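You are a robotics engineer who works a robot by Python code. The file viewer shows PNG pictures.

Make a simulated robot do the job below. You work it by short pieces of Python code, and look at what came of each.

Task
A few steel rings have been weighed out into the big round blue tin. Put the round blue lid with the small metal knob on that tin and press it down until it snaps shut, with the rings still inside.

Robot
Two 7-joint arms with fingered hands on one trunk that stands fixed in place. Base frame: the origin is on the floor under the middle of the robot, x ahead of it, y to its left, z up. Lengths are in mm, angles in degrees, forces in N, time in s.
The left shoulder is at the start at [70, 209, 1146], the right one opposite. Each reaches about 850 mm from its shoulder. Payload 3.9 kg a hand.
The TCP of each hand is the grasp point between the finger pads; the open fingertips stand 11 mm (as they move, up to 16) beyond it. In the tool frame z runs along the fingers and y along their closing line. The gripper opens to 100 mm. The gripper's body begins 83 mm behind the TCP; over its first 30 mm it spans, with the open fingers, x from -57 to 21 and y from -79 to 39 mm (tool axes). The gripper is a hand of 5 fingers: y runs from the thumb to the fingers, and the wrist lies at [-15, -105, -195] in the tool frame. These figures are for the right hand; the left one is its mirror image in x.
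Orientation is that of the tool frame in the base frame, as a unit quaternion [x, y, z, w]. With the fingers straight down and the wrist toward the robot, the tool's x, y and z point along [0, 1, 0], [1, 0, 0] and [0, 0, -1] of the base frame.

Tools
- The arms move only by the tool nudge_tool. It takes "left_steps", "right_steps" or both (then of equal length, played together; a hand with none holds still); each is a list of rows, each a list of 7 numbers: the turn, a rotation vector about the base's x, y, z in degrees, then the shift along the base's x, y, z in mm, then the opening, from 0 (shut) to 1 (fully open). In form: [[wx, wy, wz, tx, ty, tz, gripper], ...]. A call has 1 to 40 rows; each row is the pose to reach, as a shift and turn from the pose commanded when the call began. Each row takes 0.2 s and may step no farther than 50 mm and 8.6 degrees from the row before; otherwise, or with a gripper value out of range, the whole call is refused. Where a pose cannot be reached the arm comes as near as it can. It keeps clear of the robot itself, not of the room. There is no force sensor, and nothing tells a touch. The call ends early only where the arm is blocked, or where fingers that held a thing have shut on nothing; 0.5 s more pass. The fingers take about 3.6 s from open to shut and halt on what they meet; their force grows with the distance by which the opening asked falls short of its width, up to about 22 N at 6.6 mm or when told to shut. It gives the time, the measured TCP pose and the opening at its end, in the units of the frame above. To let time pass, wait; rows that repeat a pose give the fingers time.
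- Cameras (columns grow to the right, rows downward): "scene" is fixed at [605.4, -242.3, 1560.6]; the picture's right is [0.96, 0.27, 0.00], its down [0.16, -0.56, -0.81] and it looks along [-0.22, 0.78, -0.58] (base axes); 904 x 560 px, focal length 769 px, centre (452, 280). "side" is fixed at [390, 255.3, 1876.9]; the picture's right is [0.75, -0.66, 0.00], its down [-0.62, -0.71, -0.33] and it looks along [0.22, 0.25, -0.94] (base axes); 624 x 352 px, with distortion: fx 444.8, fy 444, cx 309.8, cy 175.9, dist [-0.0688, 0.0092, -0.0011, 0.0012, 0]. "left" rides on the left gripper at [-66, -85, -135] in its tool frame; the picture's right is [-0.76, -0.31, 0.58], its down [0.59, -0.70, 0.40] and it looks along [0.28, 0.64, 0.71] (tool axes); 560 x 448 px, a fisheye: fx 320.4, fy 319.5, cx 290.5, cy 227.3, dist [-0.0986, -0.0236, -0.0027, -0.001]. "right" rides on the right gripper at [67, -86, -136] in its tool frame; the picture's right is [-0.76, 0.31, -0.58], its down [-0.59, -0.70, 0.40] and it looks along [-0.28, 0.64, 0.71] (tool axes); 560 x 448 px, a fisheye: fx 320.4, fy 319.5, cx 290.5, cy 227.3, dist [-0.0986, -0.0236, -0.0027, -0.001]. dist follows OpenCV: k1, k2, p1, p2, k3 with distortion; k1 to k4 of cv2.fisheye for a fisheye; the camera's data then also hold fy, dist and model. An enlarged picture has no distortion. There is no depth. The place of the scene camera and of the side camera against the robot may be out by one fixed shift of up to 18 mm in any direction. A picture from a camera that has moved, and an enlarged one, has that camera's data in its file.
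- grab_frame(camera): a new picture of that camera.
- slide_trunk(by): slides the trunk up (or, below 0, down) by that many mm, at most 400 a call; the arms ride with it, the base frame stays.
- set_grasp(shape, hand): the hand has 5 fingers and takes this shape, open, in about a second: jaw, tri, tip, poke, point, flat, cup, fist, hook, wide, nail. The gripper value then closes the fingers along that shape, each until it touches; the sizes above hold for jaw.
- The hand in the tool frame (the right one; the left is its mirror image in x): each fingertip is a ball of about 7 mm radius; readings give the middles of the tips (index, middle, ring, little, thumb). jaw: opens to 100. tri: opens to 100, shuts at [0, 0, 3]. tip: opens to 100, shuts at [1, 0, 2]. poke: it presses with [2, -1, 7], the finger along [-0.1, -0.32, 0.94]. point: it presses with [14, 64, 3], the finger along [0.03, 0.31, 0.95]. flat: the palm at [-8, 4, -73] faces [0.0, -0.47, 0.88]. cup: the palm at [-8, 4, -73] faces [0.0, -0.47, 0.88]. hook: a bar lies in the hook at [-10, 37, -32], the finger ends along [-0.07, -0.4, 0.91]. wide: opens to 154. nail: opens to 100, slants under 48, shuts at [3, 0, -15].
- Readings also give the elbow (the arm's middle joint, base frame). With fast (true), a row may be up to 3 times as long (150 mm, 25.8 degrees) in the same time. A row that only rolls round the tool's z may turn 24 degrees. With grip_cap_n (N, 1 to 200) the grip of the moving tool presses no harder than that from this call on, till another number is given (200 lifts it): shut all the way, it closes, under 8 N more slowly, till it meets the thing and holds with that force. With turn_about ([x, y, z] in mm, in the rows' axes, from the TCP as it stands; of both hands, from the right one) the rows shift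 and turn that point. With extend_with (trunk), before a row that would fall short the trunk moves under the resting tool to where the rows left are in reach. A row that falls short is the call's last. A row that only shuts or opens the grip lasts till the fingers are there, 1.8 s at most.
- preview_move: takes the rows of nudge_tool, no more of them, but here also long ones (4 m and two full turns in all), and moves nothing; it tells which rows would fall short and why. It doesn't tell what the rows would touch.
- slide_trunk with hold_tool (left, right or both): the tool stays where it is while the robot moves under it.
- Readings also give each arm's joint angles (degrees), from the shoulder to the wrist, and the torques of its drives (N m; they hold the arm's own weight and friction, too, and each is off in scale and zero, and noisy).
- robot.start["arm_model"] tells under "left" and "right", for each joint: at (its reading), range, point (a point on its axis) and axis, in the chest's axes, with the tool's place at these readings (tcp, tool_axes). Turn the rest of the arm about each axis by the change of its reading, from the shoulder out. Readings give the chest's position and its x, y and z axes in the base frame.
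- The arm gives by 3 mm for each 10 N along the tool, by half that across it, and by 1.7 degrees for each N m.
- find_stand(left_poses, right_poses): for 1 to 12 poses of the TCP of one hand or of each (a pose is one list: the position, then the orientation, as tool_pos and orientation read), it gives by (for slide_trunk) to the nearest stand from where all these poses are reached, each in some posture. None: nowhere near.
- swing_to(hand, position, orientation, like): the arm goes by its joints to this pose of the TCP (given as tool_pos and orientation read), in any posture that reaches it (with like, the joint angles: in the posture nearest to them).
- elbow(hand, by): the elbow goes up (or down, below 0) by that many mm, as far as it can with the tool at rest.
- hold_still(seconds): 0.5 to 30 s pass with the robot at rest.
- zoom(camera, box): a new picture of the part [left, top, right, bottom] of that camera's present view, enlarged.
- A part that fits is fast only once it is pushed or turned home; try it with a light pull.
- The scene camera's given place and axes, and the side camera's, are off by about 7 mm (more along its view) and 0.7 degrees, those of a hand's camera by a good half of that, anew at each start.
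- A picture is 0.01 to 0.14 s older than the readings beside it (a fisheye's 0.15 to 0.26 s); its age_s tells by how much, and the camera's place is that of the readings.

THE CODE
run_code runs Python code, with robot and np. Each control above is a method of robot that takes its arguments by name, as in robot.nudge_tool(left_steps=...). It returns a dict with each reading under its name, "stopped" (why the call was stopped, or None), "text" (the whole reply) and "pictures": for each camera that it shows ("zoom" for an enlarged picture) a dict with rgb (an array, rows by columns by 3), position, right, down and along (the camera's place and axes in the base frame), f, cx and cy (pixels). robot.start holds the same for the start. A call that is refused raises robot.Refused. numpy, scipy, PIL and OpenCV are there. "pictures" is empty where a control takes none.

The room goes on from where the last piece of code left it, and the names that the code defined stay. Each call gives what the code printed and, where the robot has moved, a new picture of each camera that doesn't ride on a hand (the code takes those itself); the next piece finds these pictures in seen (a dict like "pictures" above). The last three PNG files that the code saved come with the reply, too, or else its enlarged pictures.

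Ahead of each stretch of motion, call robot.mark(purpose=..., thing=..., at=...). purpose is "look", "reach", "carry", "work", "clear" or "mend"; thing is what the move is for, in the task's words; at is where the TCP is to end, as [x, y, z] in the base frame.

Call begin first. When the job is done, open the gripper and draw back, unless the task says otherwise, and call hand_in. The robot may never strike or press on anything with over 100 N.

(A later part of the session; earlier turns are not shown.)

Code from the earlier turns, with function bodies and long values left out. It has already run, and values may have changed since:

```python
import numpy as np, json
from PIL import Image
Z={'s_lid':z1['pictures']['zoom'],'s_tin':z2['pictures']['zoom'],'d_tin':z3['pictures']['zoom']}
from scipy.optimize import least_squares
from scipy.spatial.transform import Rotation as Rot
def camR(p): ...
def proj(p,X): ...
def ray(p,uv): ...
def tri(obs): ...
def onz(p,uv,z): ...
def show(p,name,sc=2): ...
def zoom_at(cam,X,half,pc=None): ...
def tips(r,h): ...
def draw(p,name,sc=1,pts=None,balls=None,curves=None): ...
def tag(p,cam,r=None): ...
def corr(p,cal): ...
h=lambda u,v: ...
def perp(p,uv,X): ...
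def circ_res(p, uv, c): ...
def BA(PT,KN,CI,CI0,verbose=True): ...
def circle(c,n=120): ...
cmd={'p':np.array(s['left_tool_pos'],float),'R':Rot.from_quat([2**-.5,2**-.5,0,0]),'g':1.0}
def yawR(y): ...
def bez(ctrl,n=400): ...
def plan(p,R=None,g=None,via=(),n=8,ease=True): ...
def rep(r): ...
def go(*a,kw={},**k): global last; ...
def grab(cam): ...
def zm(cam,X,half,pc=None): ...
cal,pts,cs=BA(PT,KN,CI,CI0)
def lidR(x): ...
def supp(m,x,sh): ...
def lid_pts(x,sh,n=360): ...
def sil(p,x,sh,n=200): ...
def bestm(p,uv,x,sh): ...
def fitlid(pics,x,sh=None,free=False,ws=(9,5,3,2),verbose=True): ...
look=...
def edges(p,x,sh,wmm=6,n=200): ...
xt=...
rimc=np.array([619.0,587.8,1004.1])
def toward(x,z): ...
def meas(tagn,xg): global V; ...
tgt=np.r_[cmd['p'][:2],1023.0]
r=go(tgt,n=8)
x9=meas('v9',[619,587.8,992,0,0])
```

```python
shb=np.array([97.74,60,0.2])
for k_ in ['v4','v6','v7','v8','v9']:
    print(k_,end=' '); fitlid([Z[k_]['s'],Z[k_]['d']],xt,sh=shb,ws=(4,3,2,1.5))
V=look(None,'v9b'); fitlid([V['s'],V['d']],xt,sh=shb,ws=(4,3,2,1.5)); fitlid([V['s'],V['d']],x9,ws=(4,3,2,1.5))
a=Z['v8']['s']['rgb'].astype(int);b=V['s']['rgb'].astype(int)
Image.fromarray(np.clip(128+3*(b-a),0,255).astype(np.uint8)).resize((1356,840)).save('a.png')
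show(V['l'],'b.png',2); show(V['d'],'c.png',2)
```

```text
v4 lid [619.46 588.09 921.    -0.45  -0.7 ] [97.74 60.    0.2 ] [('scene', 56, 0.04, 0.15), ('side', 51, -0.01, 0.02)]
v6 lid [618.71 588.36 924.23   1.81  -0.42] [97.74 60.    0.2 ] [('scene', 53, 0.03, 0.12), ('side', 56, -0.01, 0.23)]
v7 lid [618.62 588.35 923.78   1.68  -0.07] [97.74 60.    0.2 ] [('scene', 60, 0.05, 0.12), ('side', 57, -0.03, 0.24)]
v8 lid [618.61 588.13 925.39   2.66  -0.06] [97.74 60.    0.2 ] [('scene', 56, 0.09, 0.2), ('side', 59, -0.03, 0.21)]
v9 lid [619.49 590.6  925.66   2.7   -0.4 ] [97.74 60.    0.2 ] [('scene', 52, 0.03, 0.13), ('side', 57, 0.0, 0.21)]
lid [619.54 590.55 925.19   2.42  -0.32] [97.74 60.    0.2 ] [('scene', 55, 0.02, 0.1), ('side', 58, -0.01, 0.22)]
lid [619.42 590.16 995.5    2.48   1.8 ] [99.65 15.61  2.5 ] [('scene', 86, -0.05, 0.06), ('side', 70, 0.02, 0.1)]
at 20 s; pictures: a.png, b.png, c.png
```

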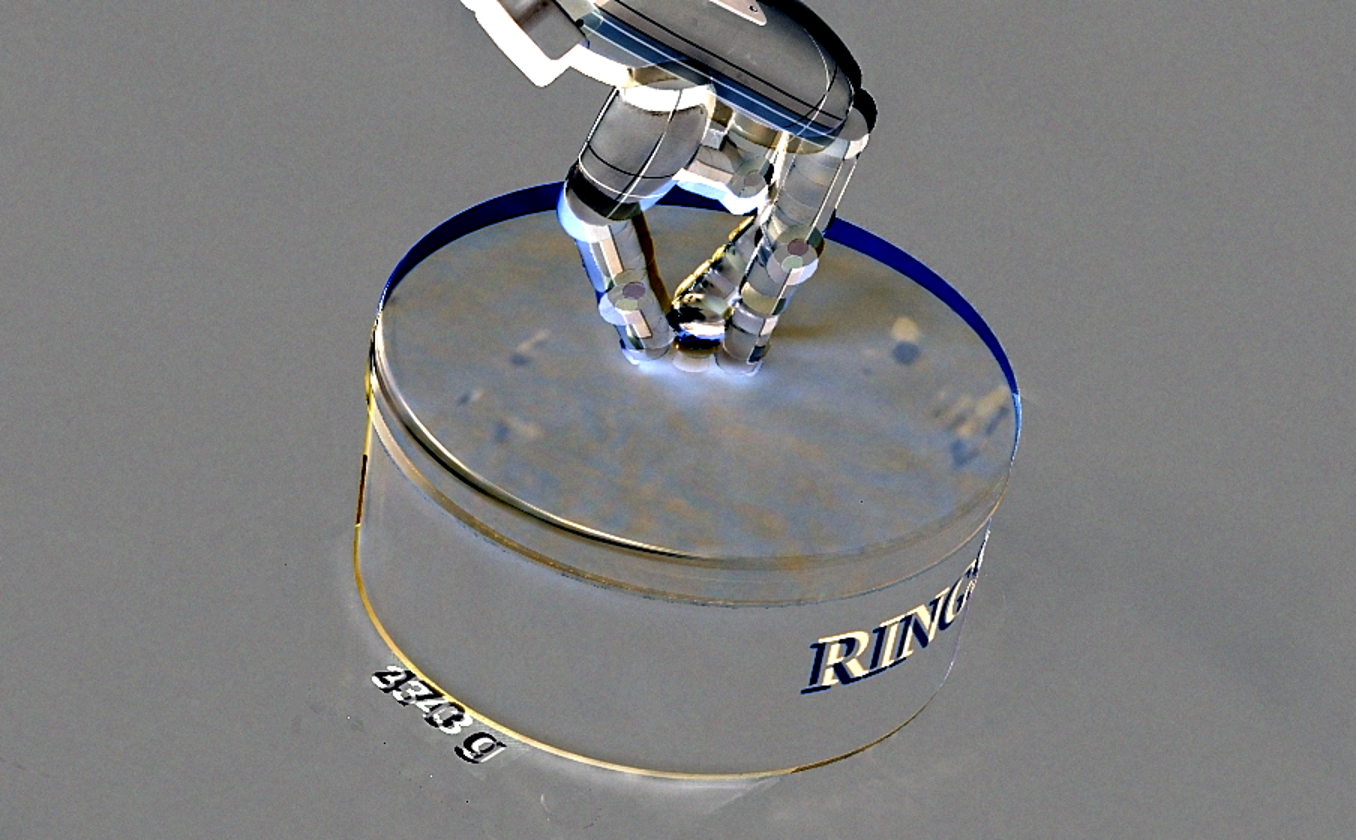

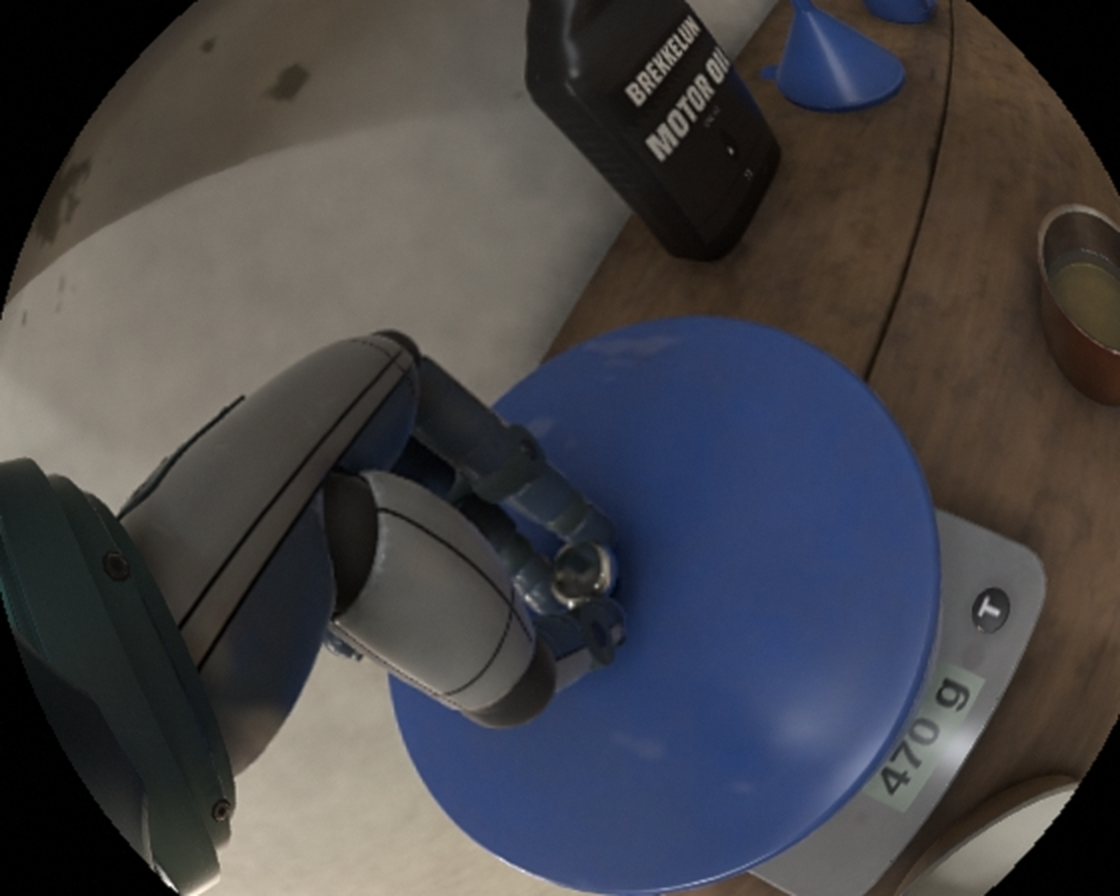

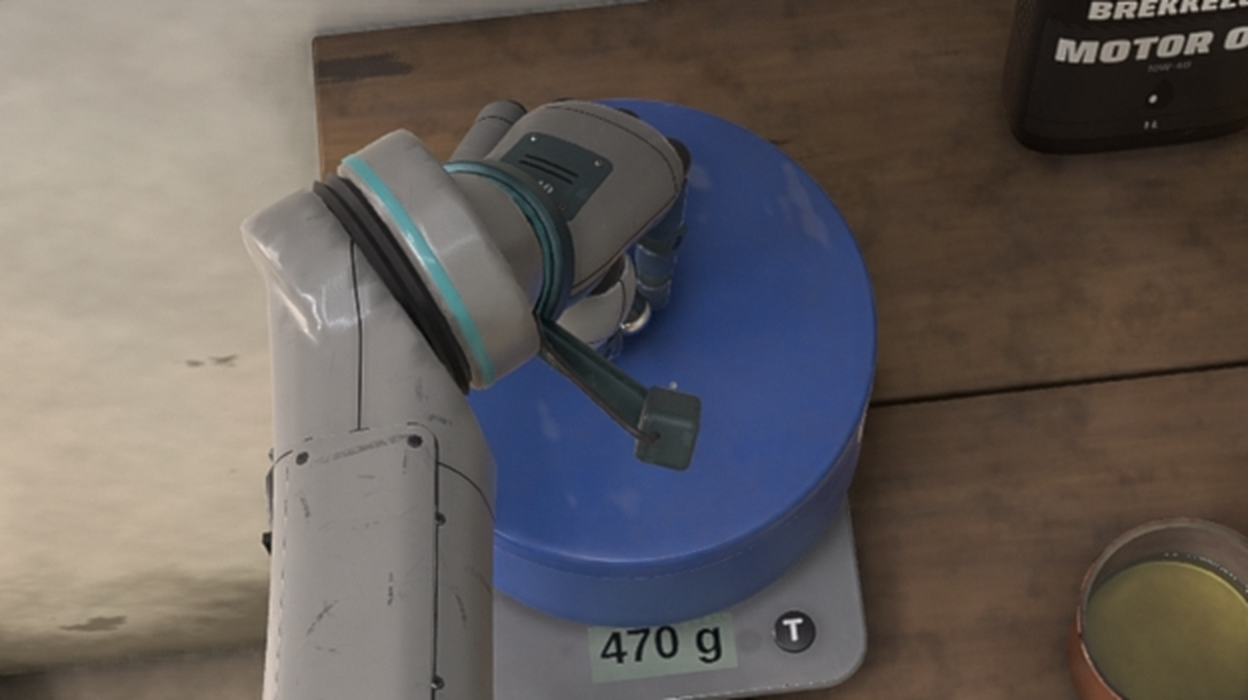

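```python
def tinxy(Vv):
    ps=[corr(Vv[k_],cal) for k_ in 'sd']; x=np.array([*rimc[:2],921.6,0.1,-0.1])
    for w in (4,2,1.5):
        E=[edges(p,x,shb,w) for p in ps]; Ms=[bestm(p,e,x,shb) for p,e in zip(ps,E)]
        o=least_squares(lambda y:np.concatenate([m@p['position']-supp(m,np.r_[y,x[2:]],shb) for p,m in zip(ps,Ms)]),x[:2],loss='cauchy',f_scale=w/6); x[:2]=o.x
    return x[:2]
off=np.array([619.05,587.75])-tinxy(Z['v8']); print(off,[tinxy(Z[k_])+off for k_ in ['v4','v7','v9']])
rimc[:2]=tinxy(Z['v9'])+off
x9=np.array([619.42,590.13,995.5,2.5,1.8])
tgt,Rt=toward(x9,rimc[2]+6.5)
robot.mark(purpose='work',thing='lift the round blue lid clear to press it home again',at=[float(v) for v in tgt])
r=go(tgt,R=Rt,n=6)
def meas(tagn,xg):
    global V
    V=look(None,tagn)
    x,_,_=fitlid([V['s'],V['d'],V['r']],xg,ws=(7,4,2,1.5))
    x,_,_=fitlid([V['s'],V['d']],x,ws=(3,2,1.5)); print('tin',tinxy(V)+off)
    show(V['d'],'a.png',1.5);show(V['l'],'b.png',1.5);show(V['s'],'c.png',1.5)
    return x
x10=meas('v10',[*rimc[:2],r['left_tool_pos'][2]-26.5,0,0])
```

```text
[ 0.09 -0.27] [array([619.22, 587.81]), array([618.96, 587.86]), array([619.95, 590.18])]
t 21.6 stopped None cmd [ 619.72  591.69 1038.07] pos [619.5, 592.0, 1036.4] rot err [-0.03  0.11 -0.18] w 9.6
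 tips [[-8.0, 12.5, 3.1], [10.8, 3.5, 1.5], [23.9, -19.0, -55.0], [32.2, -17.0, -63.4], [1.6, -15.3, 1.2]]
 q [125.3, 17.4, -50.1, 55.7, -137.2, 55.5, 126.1] tau [16.84, -6.11, -3.53, -7.87, 0.45, -0.23, 0.03] elbow [300.7, 314.4, 1285.7] chest [-0.2, 0.4, 1145.5] right [351.9, 101.4, 1215.5]
lid [ 619.52  589.78 1010.92    0.38   -0.58] [99.65 15.61  2.5 ] [('scene', 113, -0.04, 0.21), ('side', 67, -0.0, 0.2), ('right', 96, 0.09, 0.54)]
lid [ 619.91  590.59 1010.28    0.51   -0.06] [99.65 15.61  2.5 ] [('scene', 113, -0.03, 0.07), ('side', 68, -0.01, 0.09)]
tin [620.09 590.13]
at 22 s; pictures: scene, side, a.png, b.png, c.png
```

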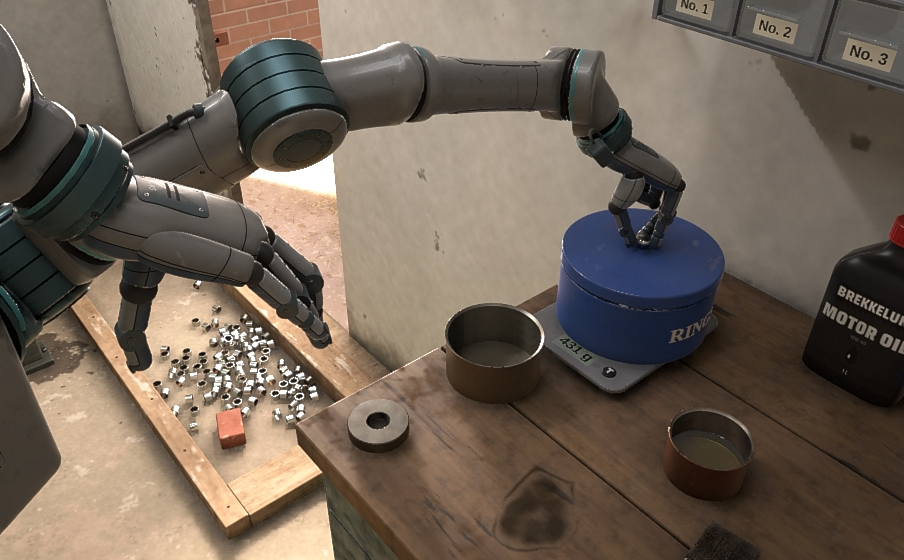

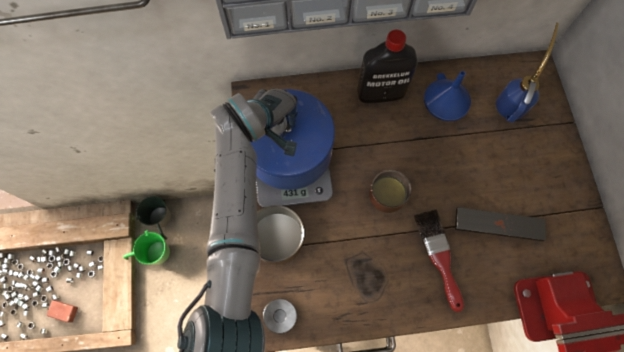

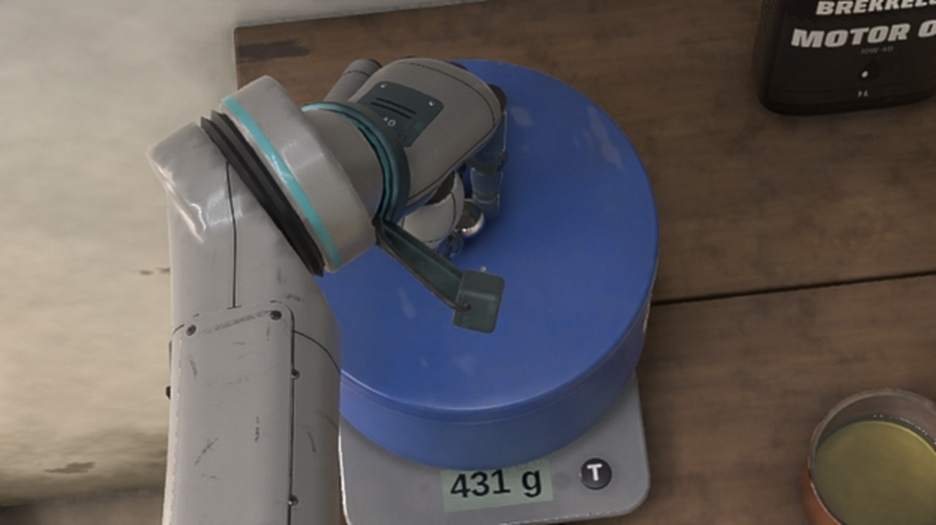

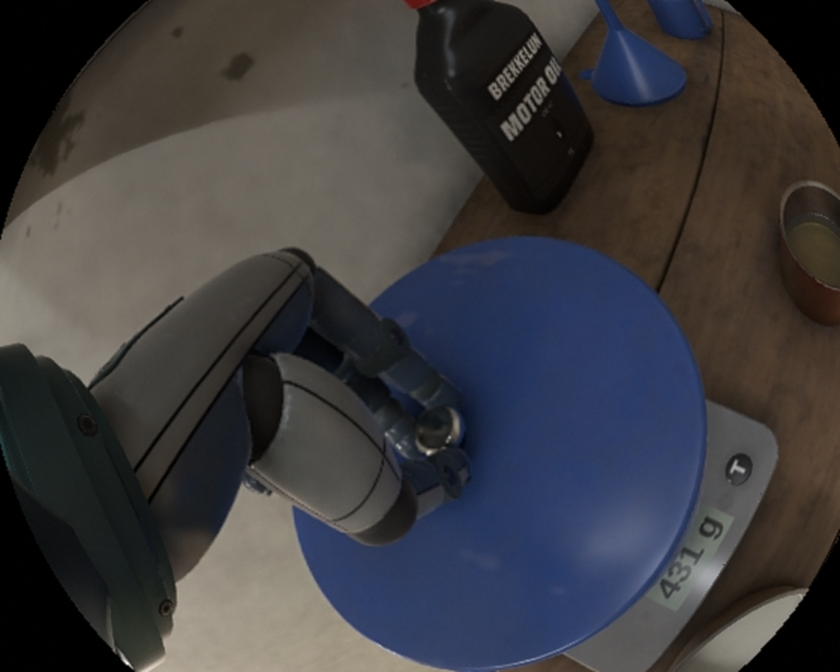

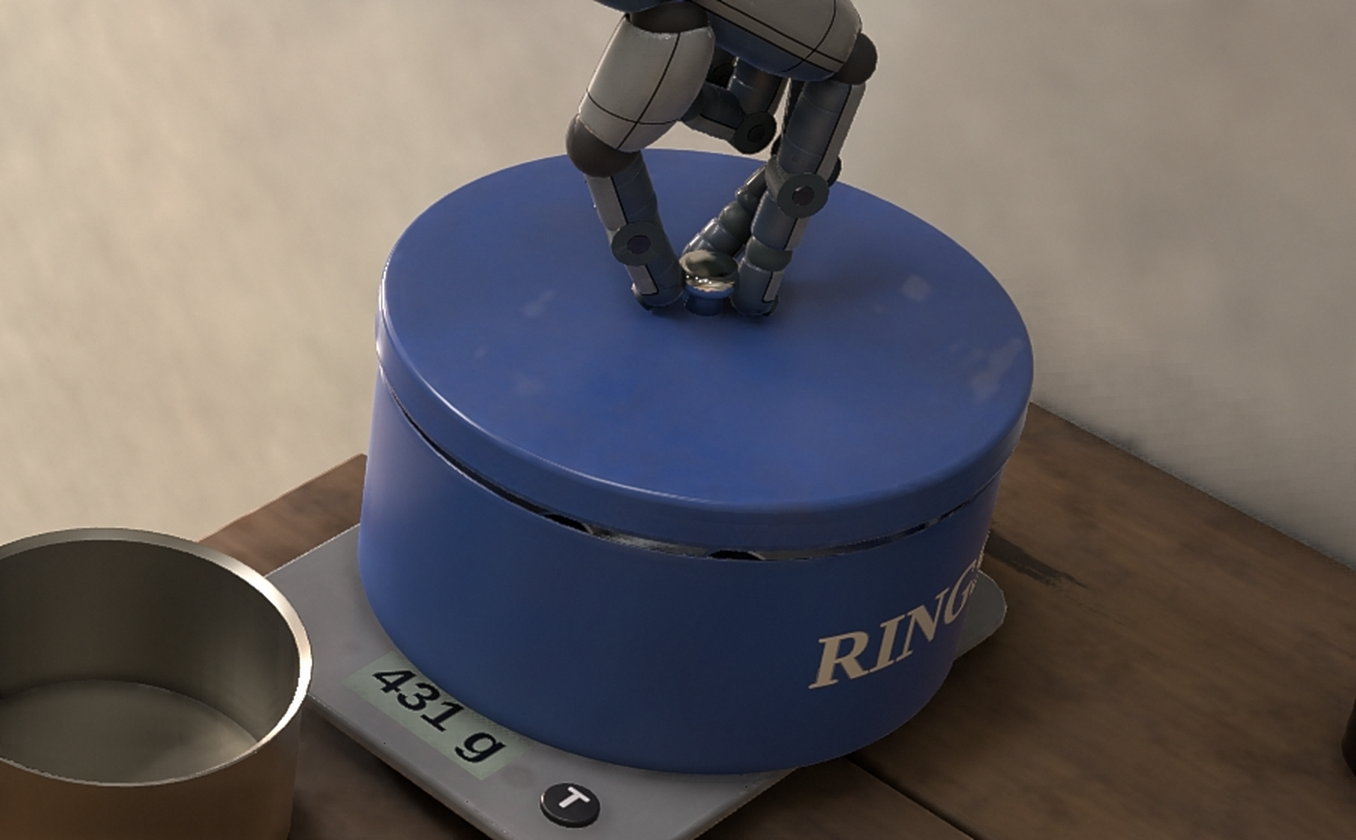

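```python
robot.mark(purpose='work',thing='press the round blue lid down on the tin until it snaps shut',at=[620,591.5,1016])
r=go(np.r_[cmd['p'][:2]+[0.4,-0.1],1025.0],n=6)
V=look(None,'v11'); x11,_,_=fitlid([V['s'],V['d']],[*rimc[:2],998,0,0],ws=(7,4,2,1.5))
if x11[2]<1000 and np.hypot(*x11[3:])<2.2:
    r=go(np.r_[cmd['p'][:2],987.0],n=11)
x12=meas('v12',[*rimc[:2],r['left_tool_pos'][2]-26,0,0])
```

```text
t 23.1 stopped None cmd [ 620.12  591.59 1025.  ] pos [619.0, 591.7, 1023.5] rot err [-0.03  0.11 -0.18] w 9.6
 tips [[-8.0, 12.5, 3.1], [10.8, 3.5, 1.5], [23.9, -19.0, -55.0], [32.2, -17.0, -63.4], [1.6, -15.3, 1.2]]
 q [124.5, 17.5, -49.3, 56.6, -135.8, 53.8, 125.4] tau [17.15, -5.92, -3.64, -7.87, 0.49, -0.36, 0.06] elbow [304.4, 316.2, 1283.7] chest [-0.1, 0.3, 1145.5] right [351.9, 101.3, 1215.4]
lid [619.91 590.19 996.79   0.44  -0.11] [99.65 15.61  2.5 ] [('scene', 85, -0.03, 0.05), ('side', 71, 0.01, 0.03)]
t 25.4 stopped None cmd [620.12 591.59 987.  ] pos [619.4, 589.5, 1017.2] rot err [ 0.81 -0.29 -0.51] w 7.8
 tips [[-9.4, 12.5, 3.9], [9.8, 2.9, 2.5], [23.9, -19.0, -55.0], [32.2, -17.0, -63.4], [1.5, -14.6, 1.0]]
 q [123.2, 18.6, -47.6, 55.7, -135.6, 51.7, 125.4] tau [-8.39, 1.02, 4.11, 9.92, -1.86, 1.92, -0.24] elbow [306.7, 319.7, 1278.0] chest [-6.8, -4.5, 1147.3] right [345.4, 96.6, 1216.0]
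lid [620.18 587.1  991.33  -0.23  -0.45] [99.65 15.61  2.5 ] [('scene', 86, -0.14, 0.15), ('side', 72, 0.0, 0.13), ('right', 91, 0.31, 0.31)]
lid [620.48 587.37 990.84  -0.09  -0.04] [99.65 15.61  2.5 ] [('scene', 86, -0.04, 0.08), ('side', 72, -0.01, 0.16)]
tin [620.52 587.24]
at 25 s; pictures: scene, side, a.png, b.png, c.png
```

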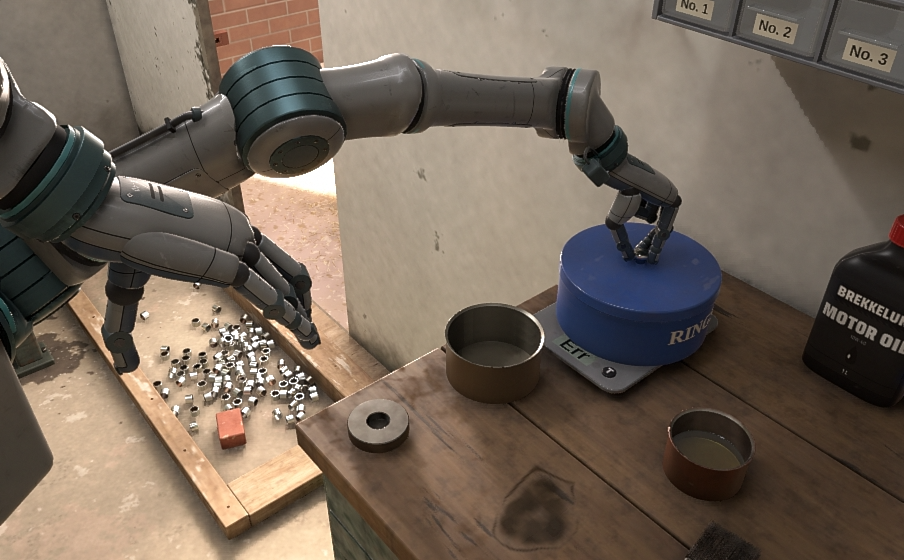

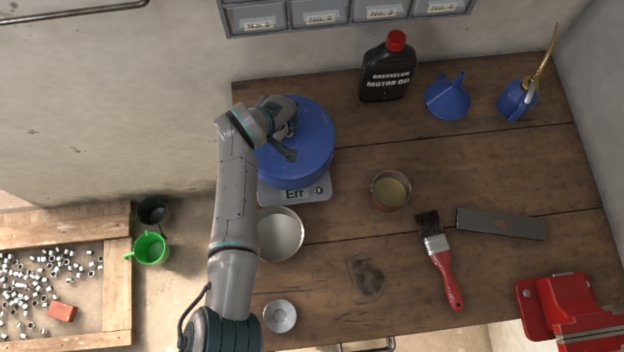

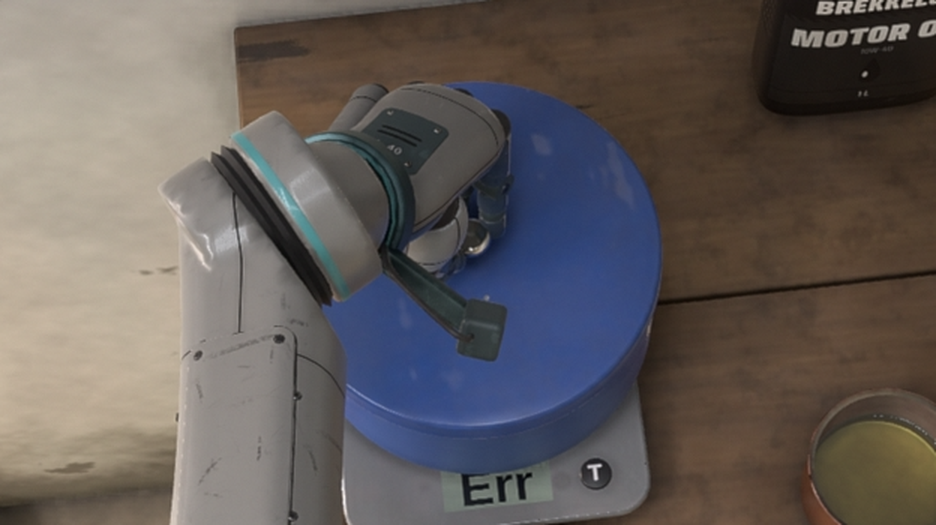

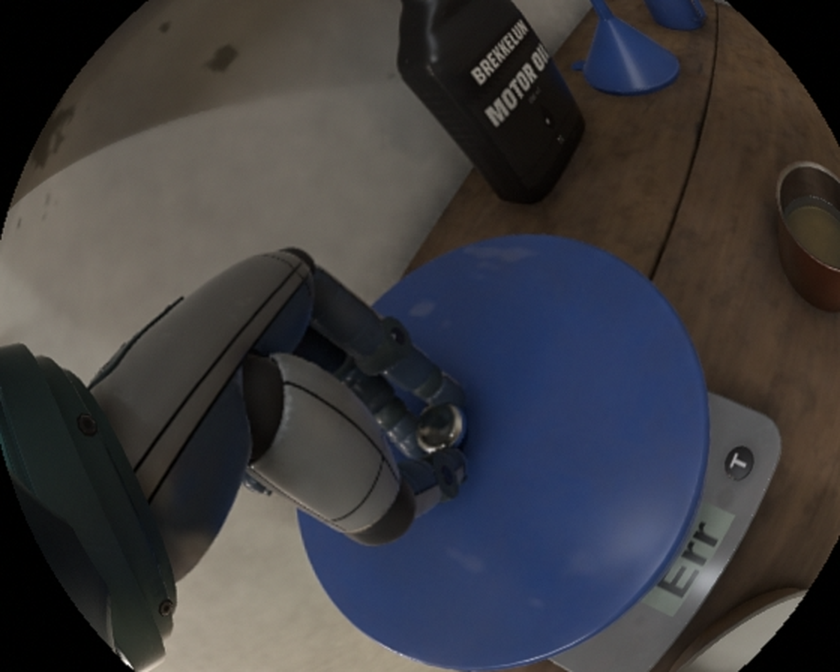

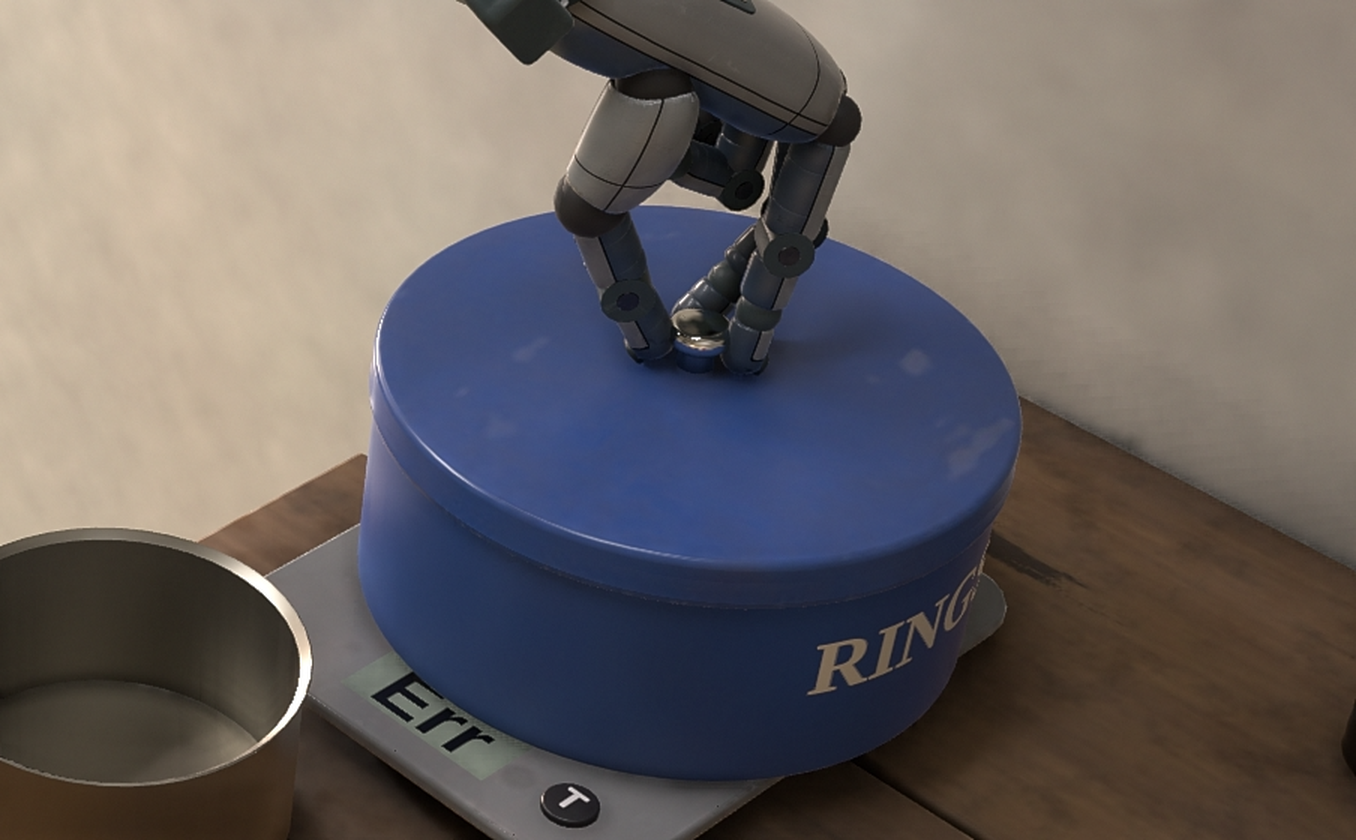

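```python
tgt=np.array([620.6,589.3,1023.0])
robot.mark(purpose='work',thing='try the round blue lid with a light pull',at=[float(v) for v in tgt])
r=go(tgt,n=10)
x13=meas('v13',[620.5,587.4,993,0,0])
```

```text
t 27.6 stopped None cmd [ 620.6  589.3 1023. ] pos [621.7, 588.0, 1022.7] rot err [ 0.03  0.21 -0.18] w 6.0
 tips [[-9.4, 12.5, 3.9], [9.8, 2.1, 2.0], [23.9, -19.0, -55.0], [32.2, -17.0, -63.4], [1.3, -15.3, 1.4]]
 q [124.5, 17.2, -49.1, 57.1, -135.7, 53.4, 125.5] tau [17.86, -6.51, -3.7, -7.28, 0.55, -0.36, 0.01] elbow [303.3, 315.4, 1283.9] chest [-0.2, 0.8, 1145.9] right [352.1, 101.5, 1215.1]
lid [621.56 585.28 995.49   0.54  -1.05] [99.65 15.61  2.5 ] [('scene', 87, 0.01, 0.08), ('side', 70, 0.0, 0.02), ('right', 92, -0.45, 1.23)]
lid [621.48 585.34 995.4    0.64  -1.15] [99.65 15.61  2.5 ] [('scene', 88, -0.03, 0.07), ('side', 70, 0.01, 0.02)]
tin [621.3  585.57]
at 28 s; pictures: scene, side, a.png, b.png, c.png
```

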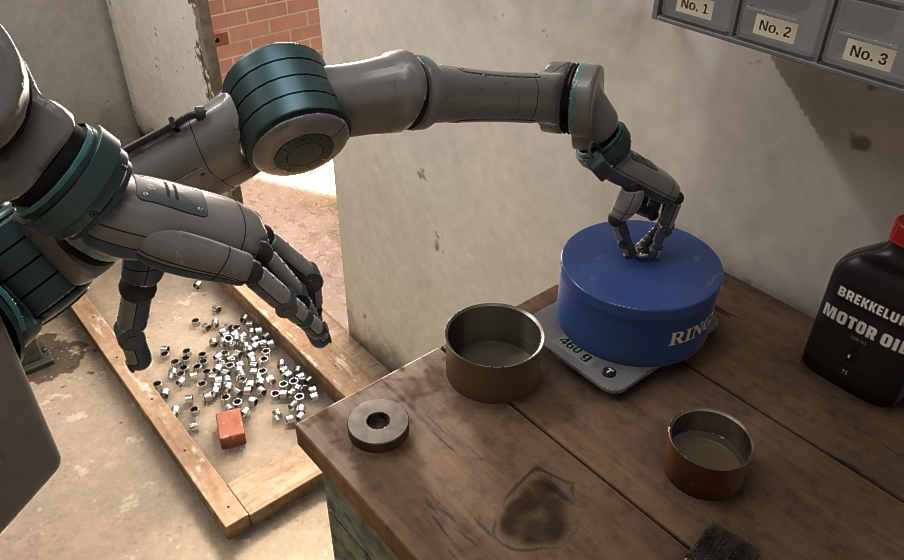

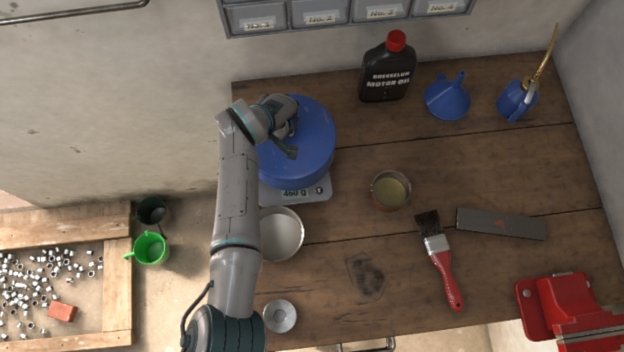

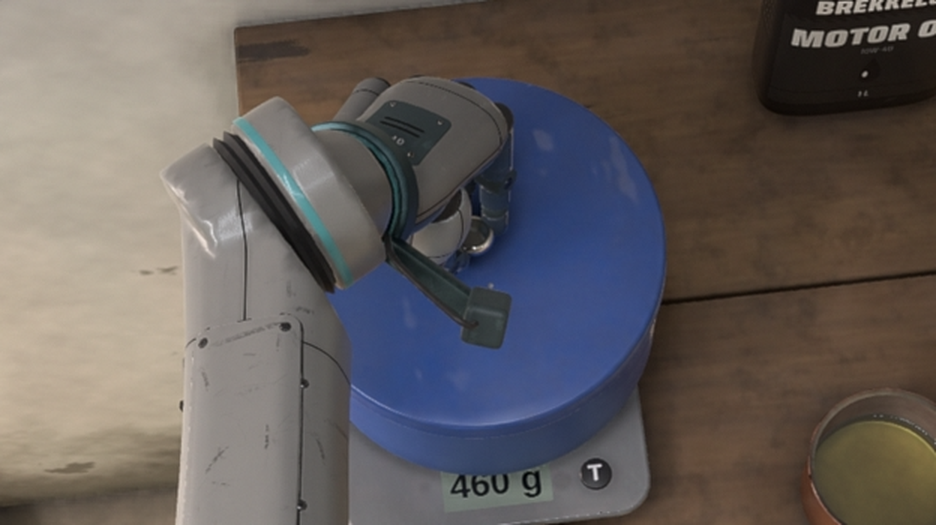

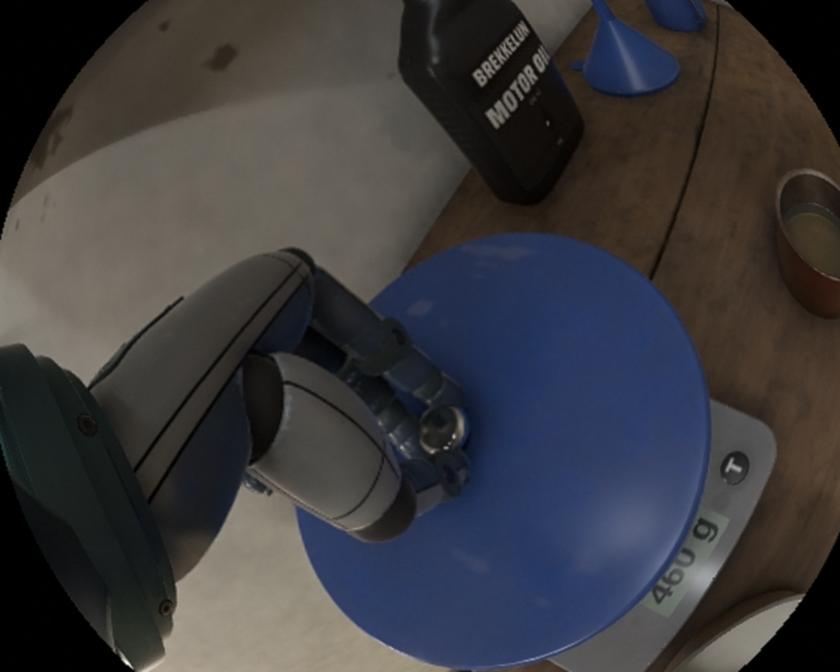

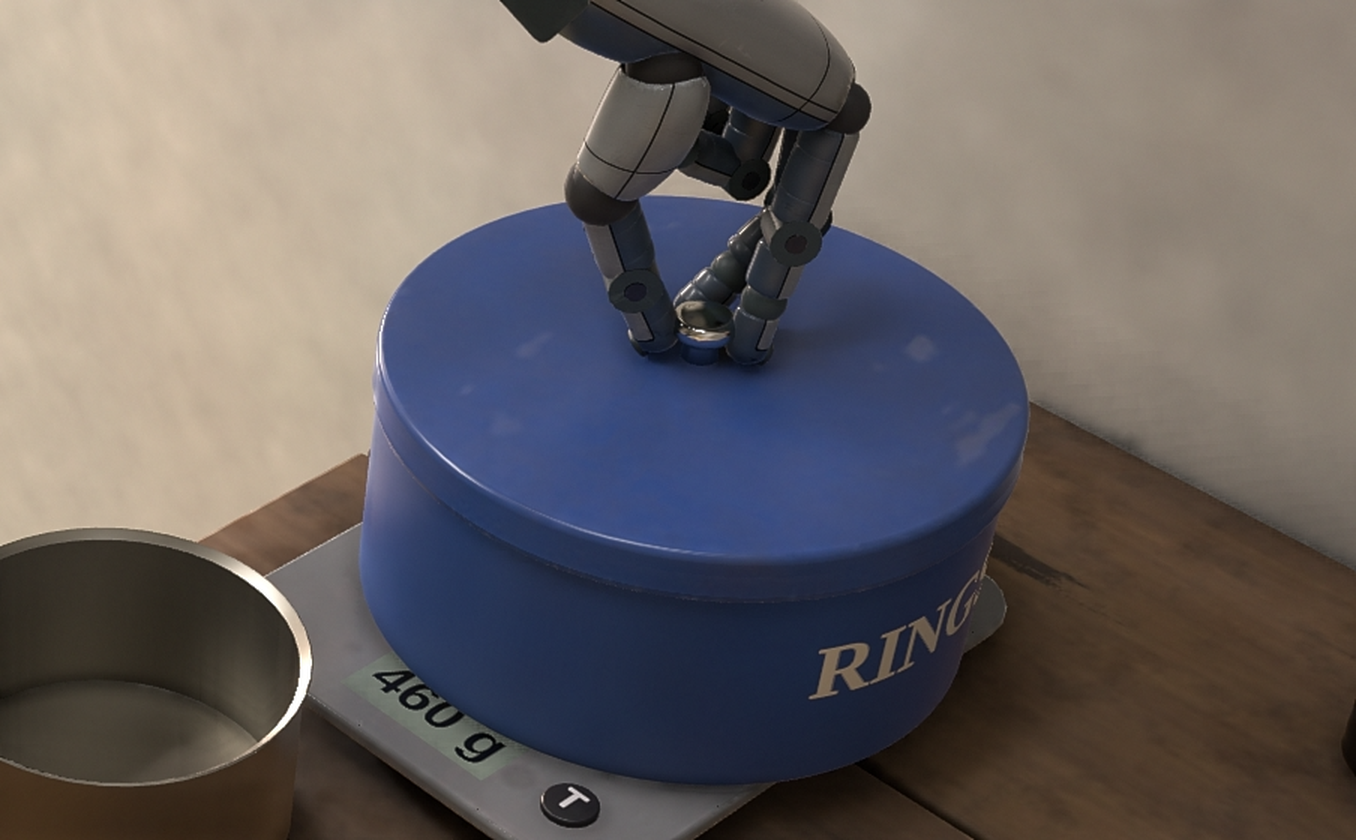

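```python
rimc[:2]=tinxy(V)+off
tgt,Rt=toward(x13,rimc[2]+17)
robot.mark(purpose='work',thing='lift the round blue lid clear to press it home again',at=[float(v) for v in tgt])
r=go(tgt,R=Rt,n=7)
x14=meas('v14',[*rimc[:2],r['left_tool_pos'][2]-26.5,0,0])
```

```text
t 29.5 stopped None cmd [ 620.93  589.8  1048.68] pos [620.5, 588.9, 1048.0] rot err [ 0.3   0.02 -0.05] w 6.6
 tips [[-2.0, 10.6, 2.8], [9.1, -4.7, -2.0], [23.9, -19.0, -55.0], [32.2, -17.0, -63.4], [-4.9, -16.6, 2.3]]
 q [124.5, 16.9, -51.9, 53.5, -138.4, 58.9, 127.3] tau [17.28, -6.37, -3.85, -7.3, 0.51, -0.34, 0.05] elbow [303.4, 312.0, 1285.0] chest [-0.1, 0.9, 1146.0] right [352.3, 101.6, 1214.7]
lid [ 620.29  587.01 1020.89    8.28    1.91] [99.65 15.61  2.5 ] [('scene', 118, -0.0, 0.16), ('side', 66, -0.44, 0.57), ('right', 128, -0.04, 0.16)]
lid [ 620.09  588.56 1020.07    8.39    1.65] [99.65 15.61  2.5 ] [('scene', 120, -0.05, 0.08), ('side', 66, -0.0, 0.03)]
tin [621.38 585.55]
at 29 s; pictures: scene, side, a.png, b.png, c.png
```

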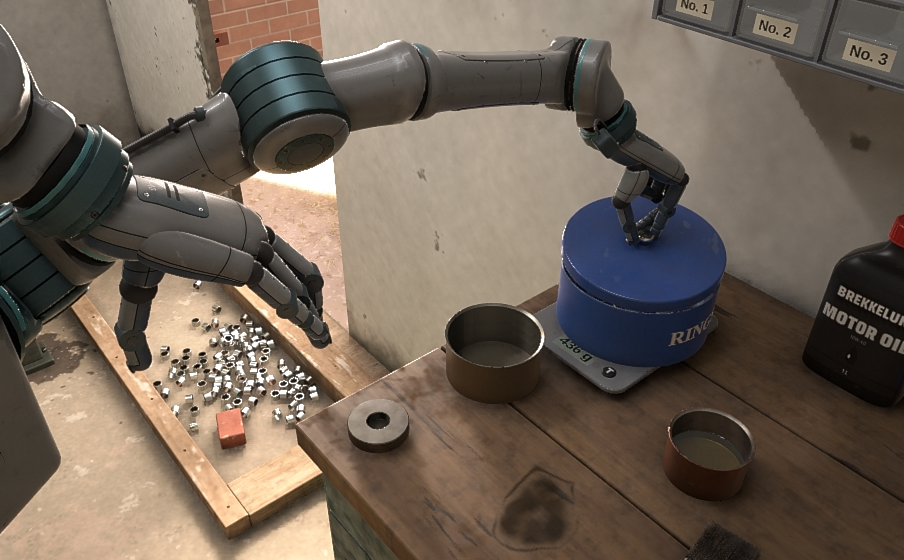

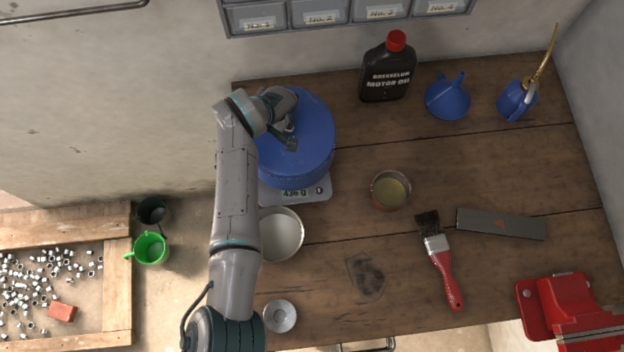

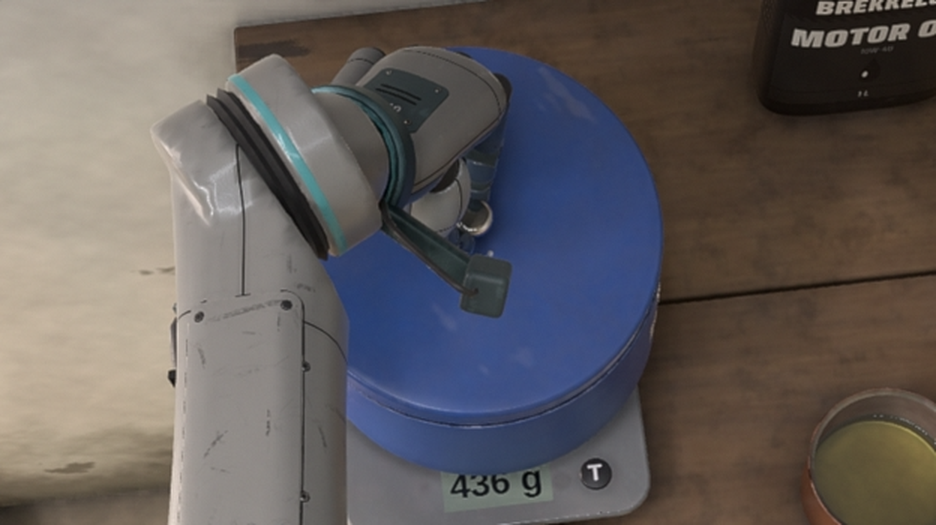

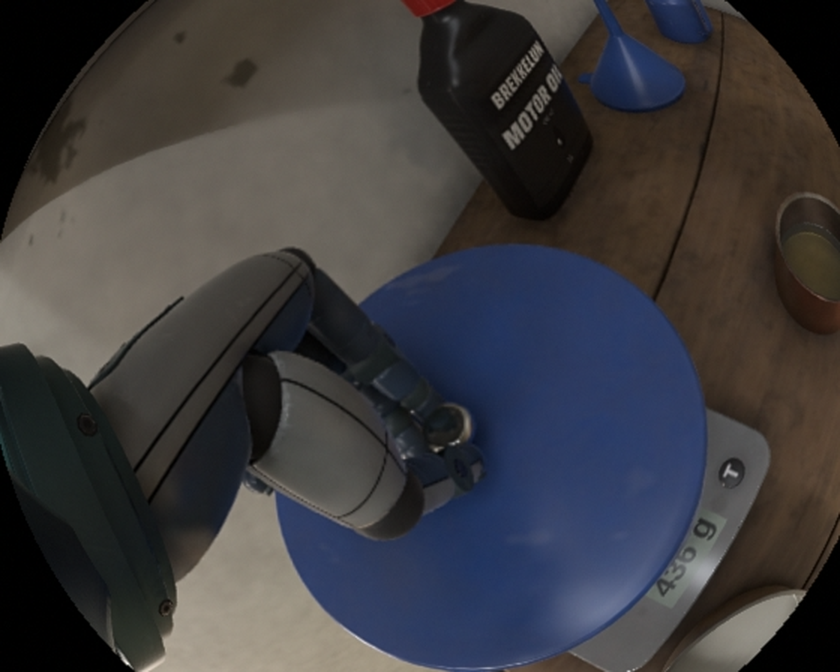

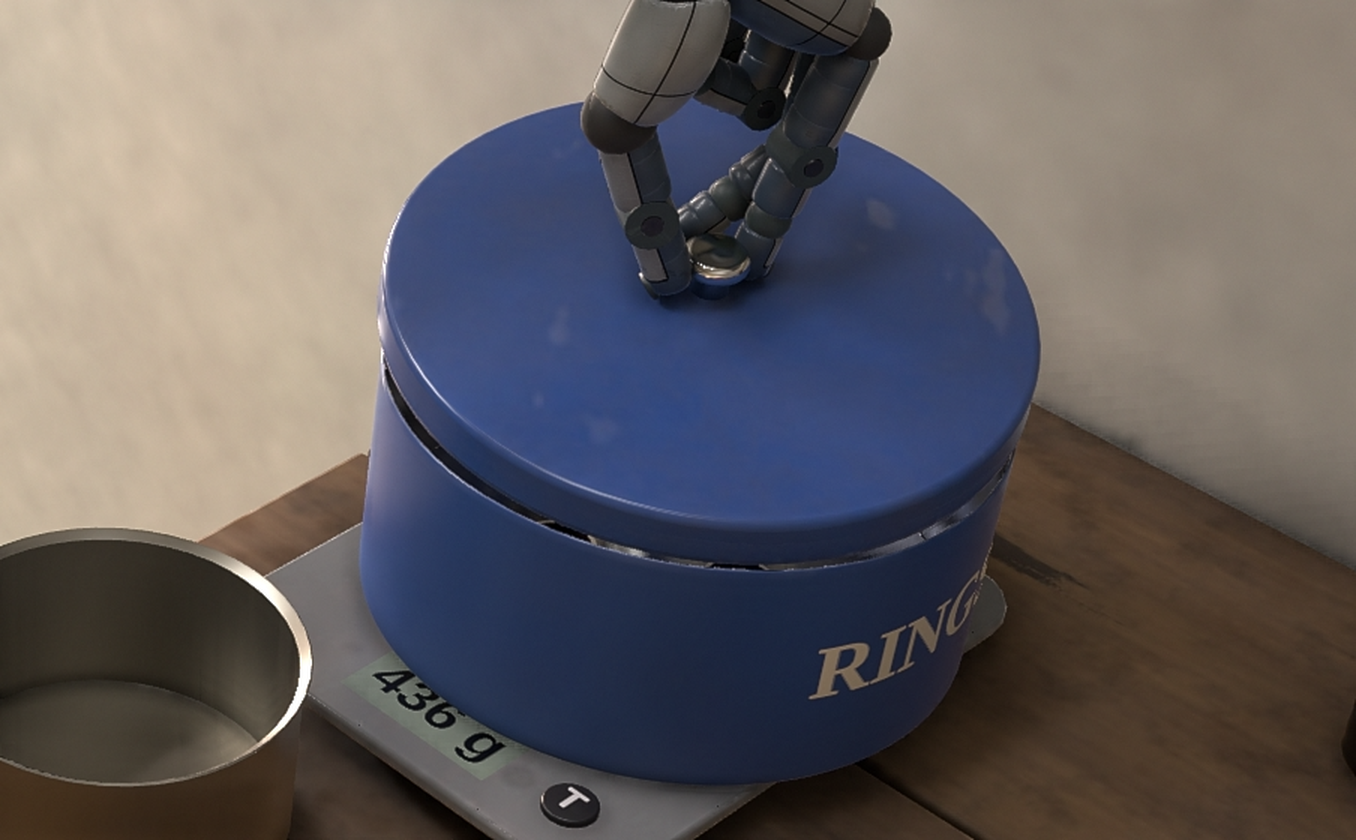

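```python
tgt,Rt=toward(x14,rimc[2]+6)
robot.mark(purpose='mend',thing='level the round blue lid over the tin after it turned in the fingers',at=[float(v) for v in tgt])
r=go(tgt,R=Rt,n=4,kw=dict(grip_cap_n=10))
x15=meas('v15',[*rimc[:2],r['left_tool_pos'][2]-27.5,0,0])
```

```text
t 30.6 stopped None cmd [ 621.28  590.92 1038.24] pos [619.9, 590.8, 1037.9] rot err [-0.05  0.18 -0.11] w 2.6
 tips [[-8.6, 7.5, 2.0], [9.5, -1.9, -0.1], [23.9, -19.0, -55.0], [32.2, -17.0, -63.4], [5.4, -12.1, 2.6]]
 q [122.9, 24.0, -48.1, 46.1, -140.7, 66.0, 128.0] tau [16.45, -6.64, -2.56, -7.49, 0.58, -0.07, 0.06] elbow [293.3, 344.0, 1267.6] chest [0.8, -0.8, 1145.8] right [352.3, 101.5, 1214.6]
lid [ 620.62  578.28 1012.37   -2.6    -3.35] [99.65 15.61  2.5 ] [('scene', 108, 0.0, 0.08), ('side', 90, 0.06, 0.15), ('right', 128, 0.13, 1.41)]
lid [ 620.67  578.58 1012.14   -2.53   -3.3 ] [99.65 15.61  2.5 ] [('scene', 107, -0.03, 0.07), ('side', 90, 0.16, 0.17)]
tin [621.29 585.63]
at 31 s; pictures: scene, side, a.png, b.png, c.png
```

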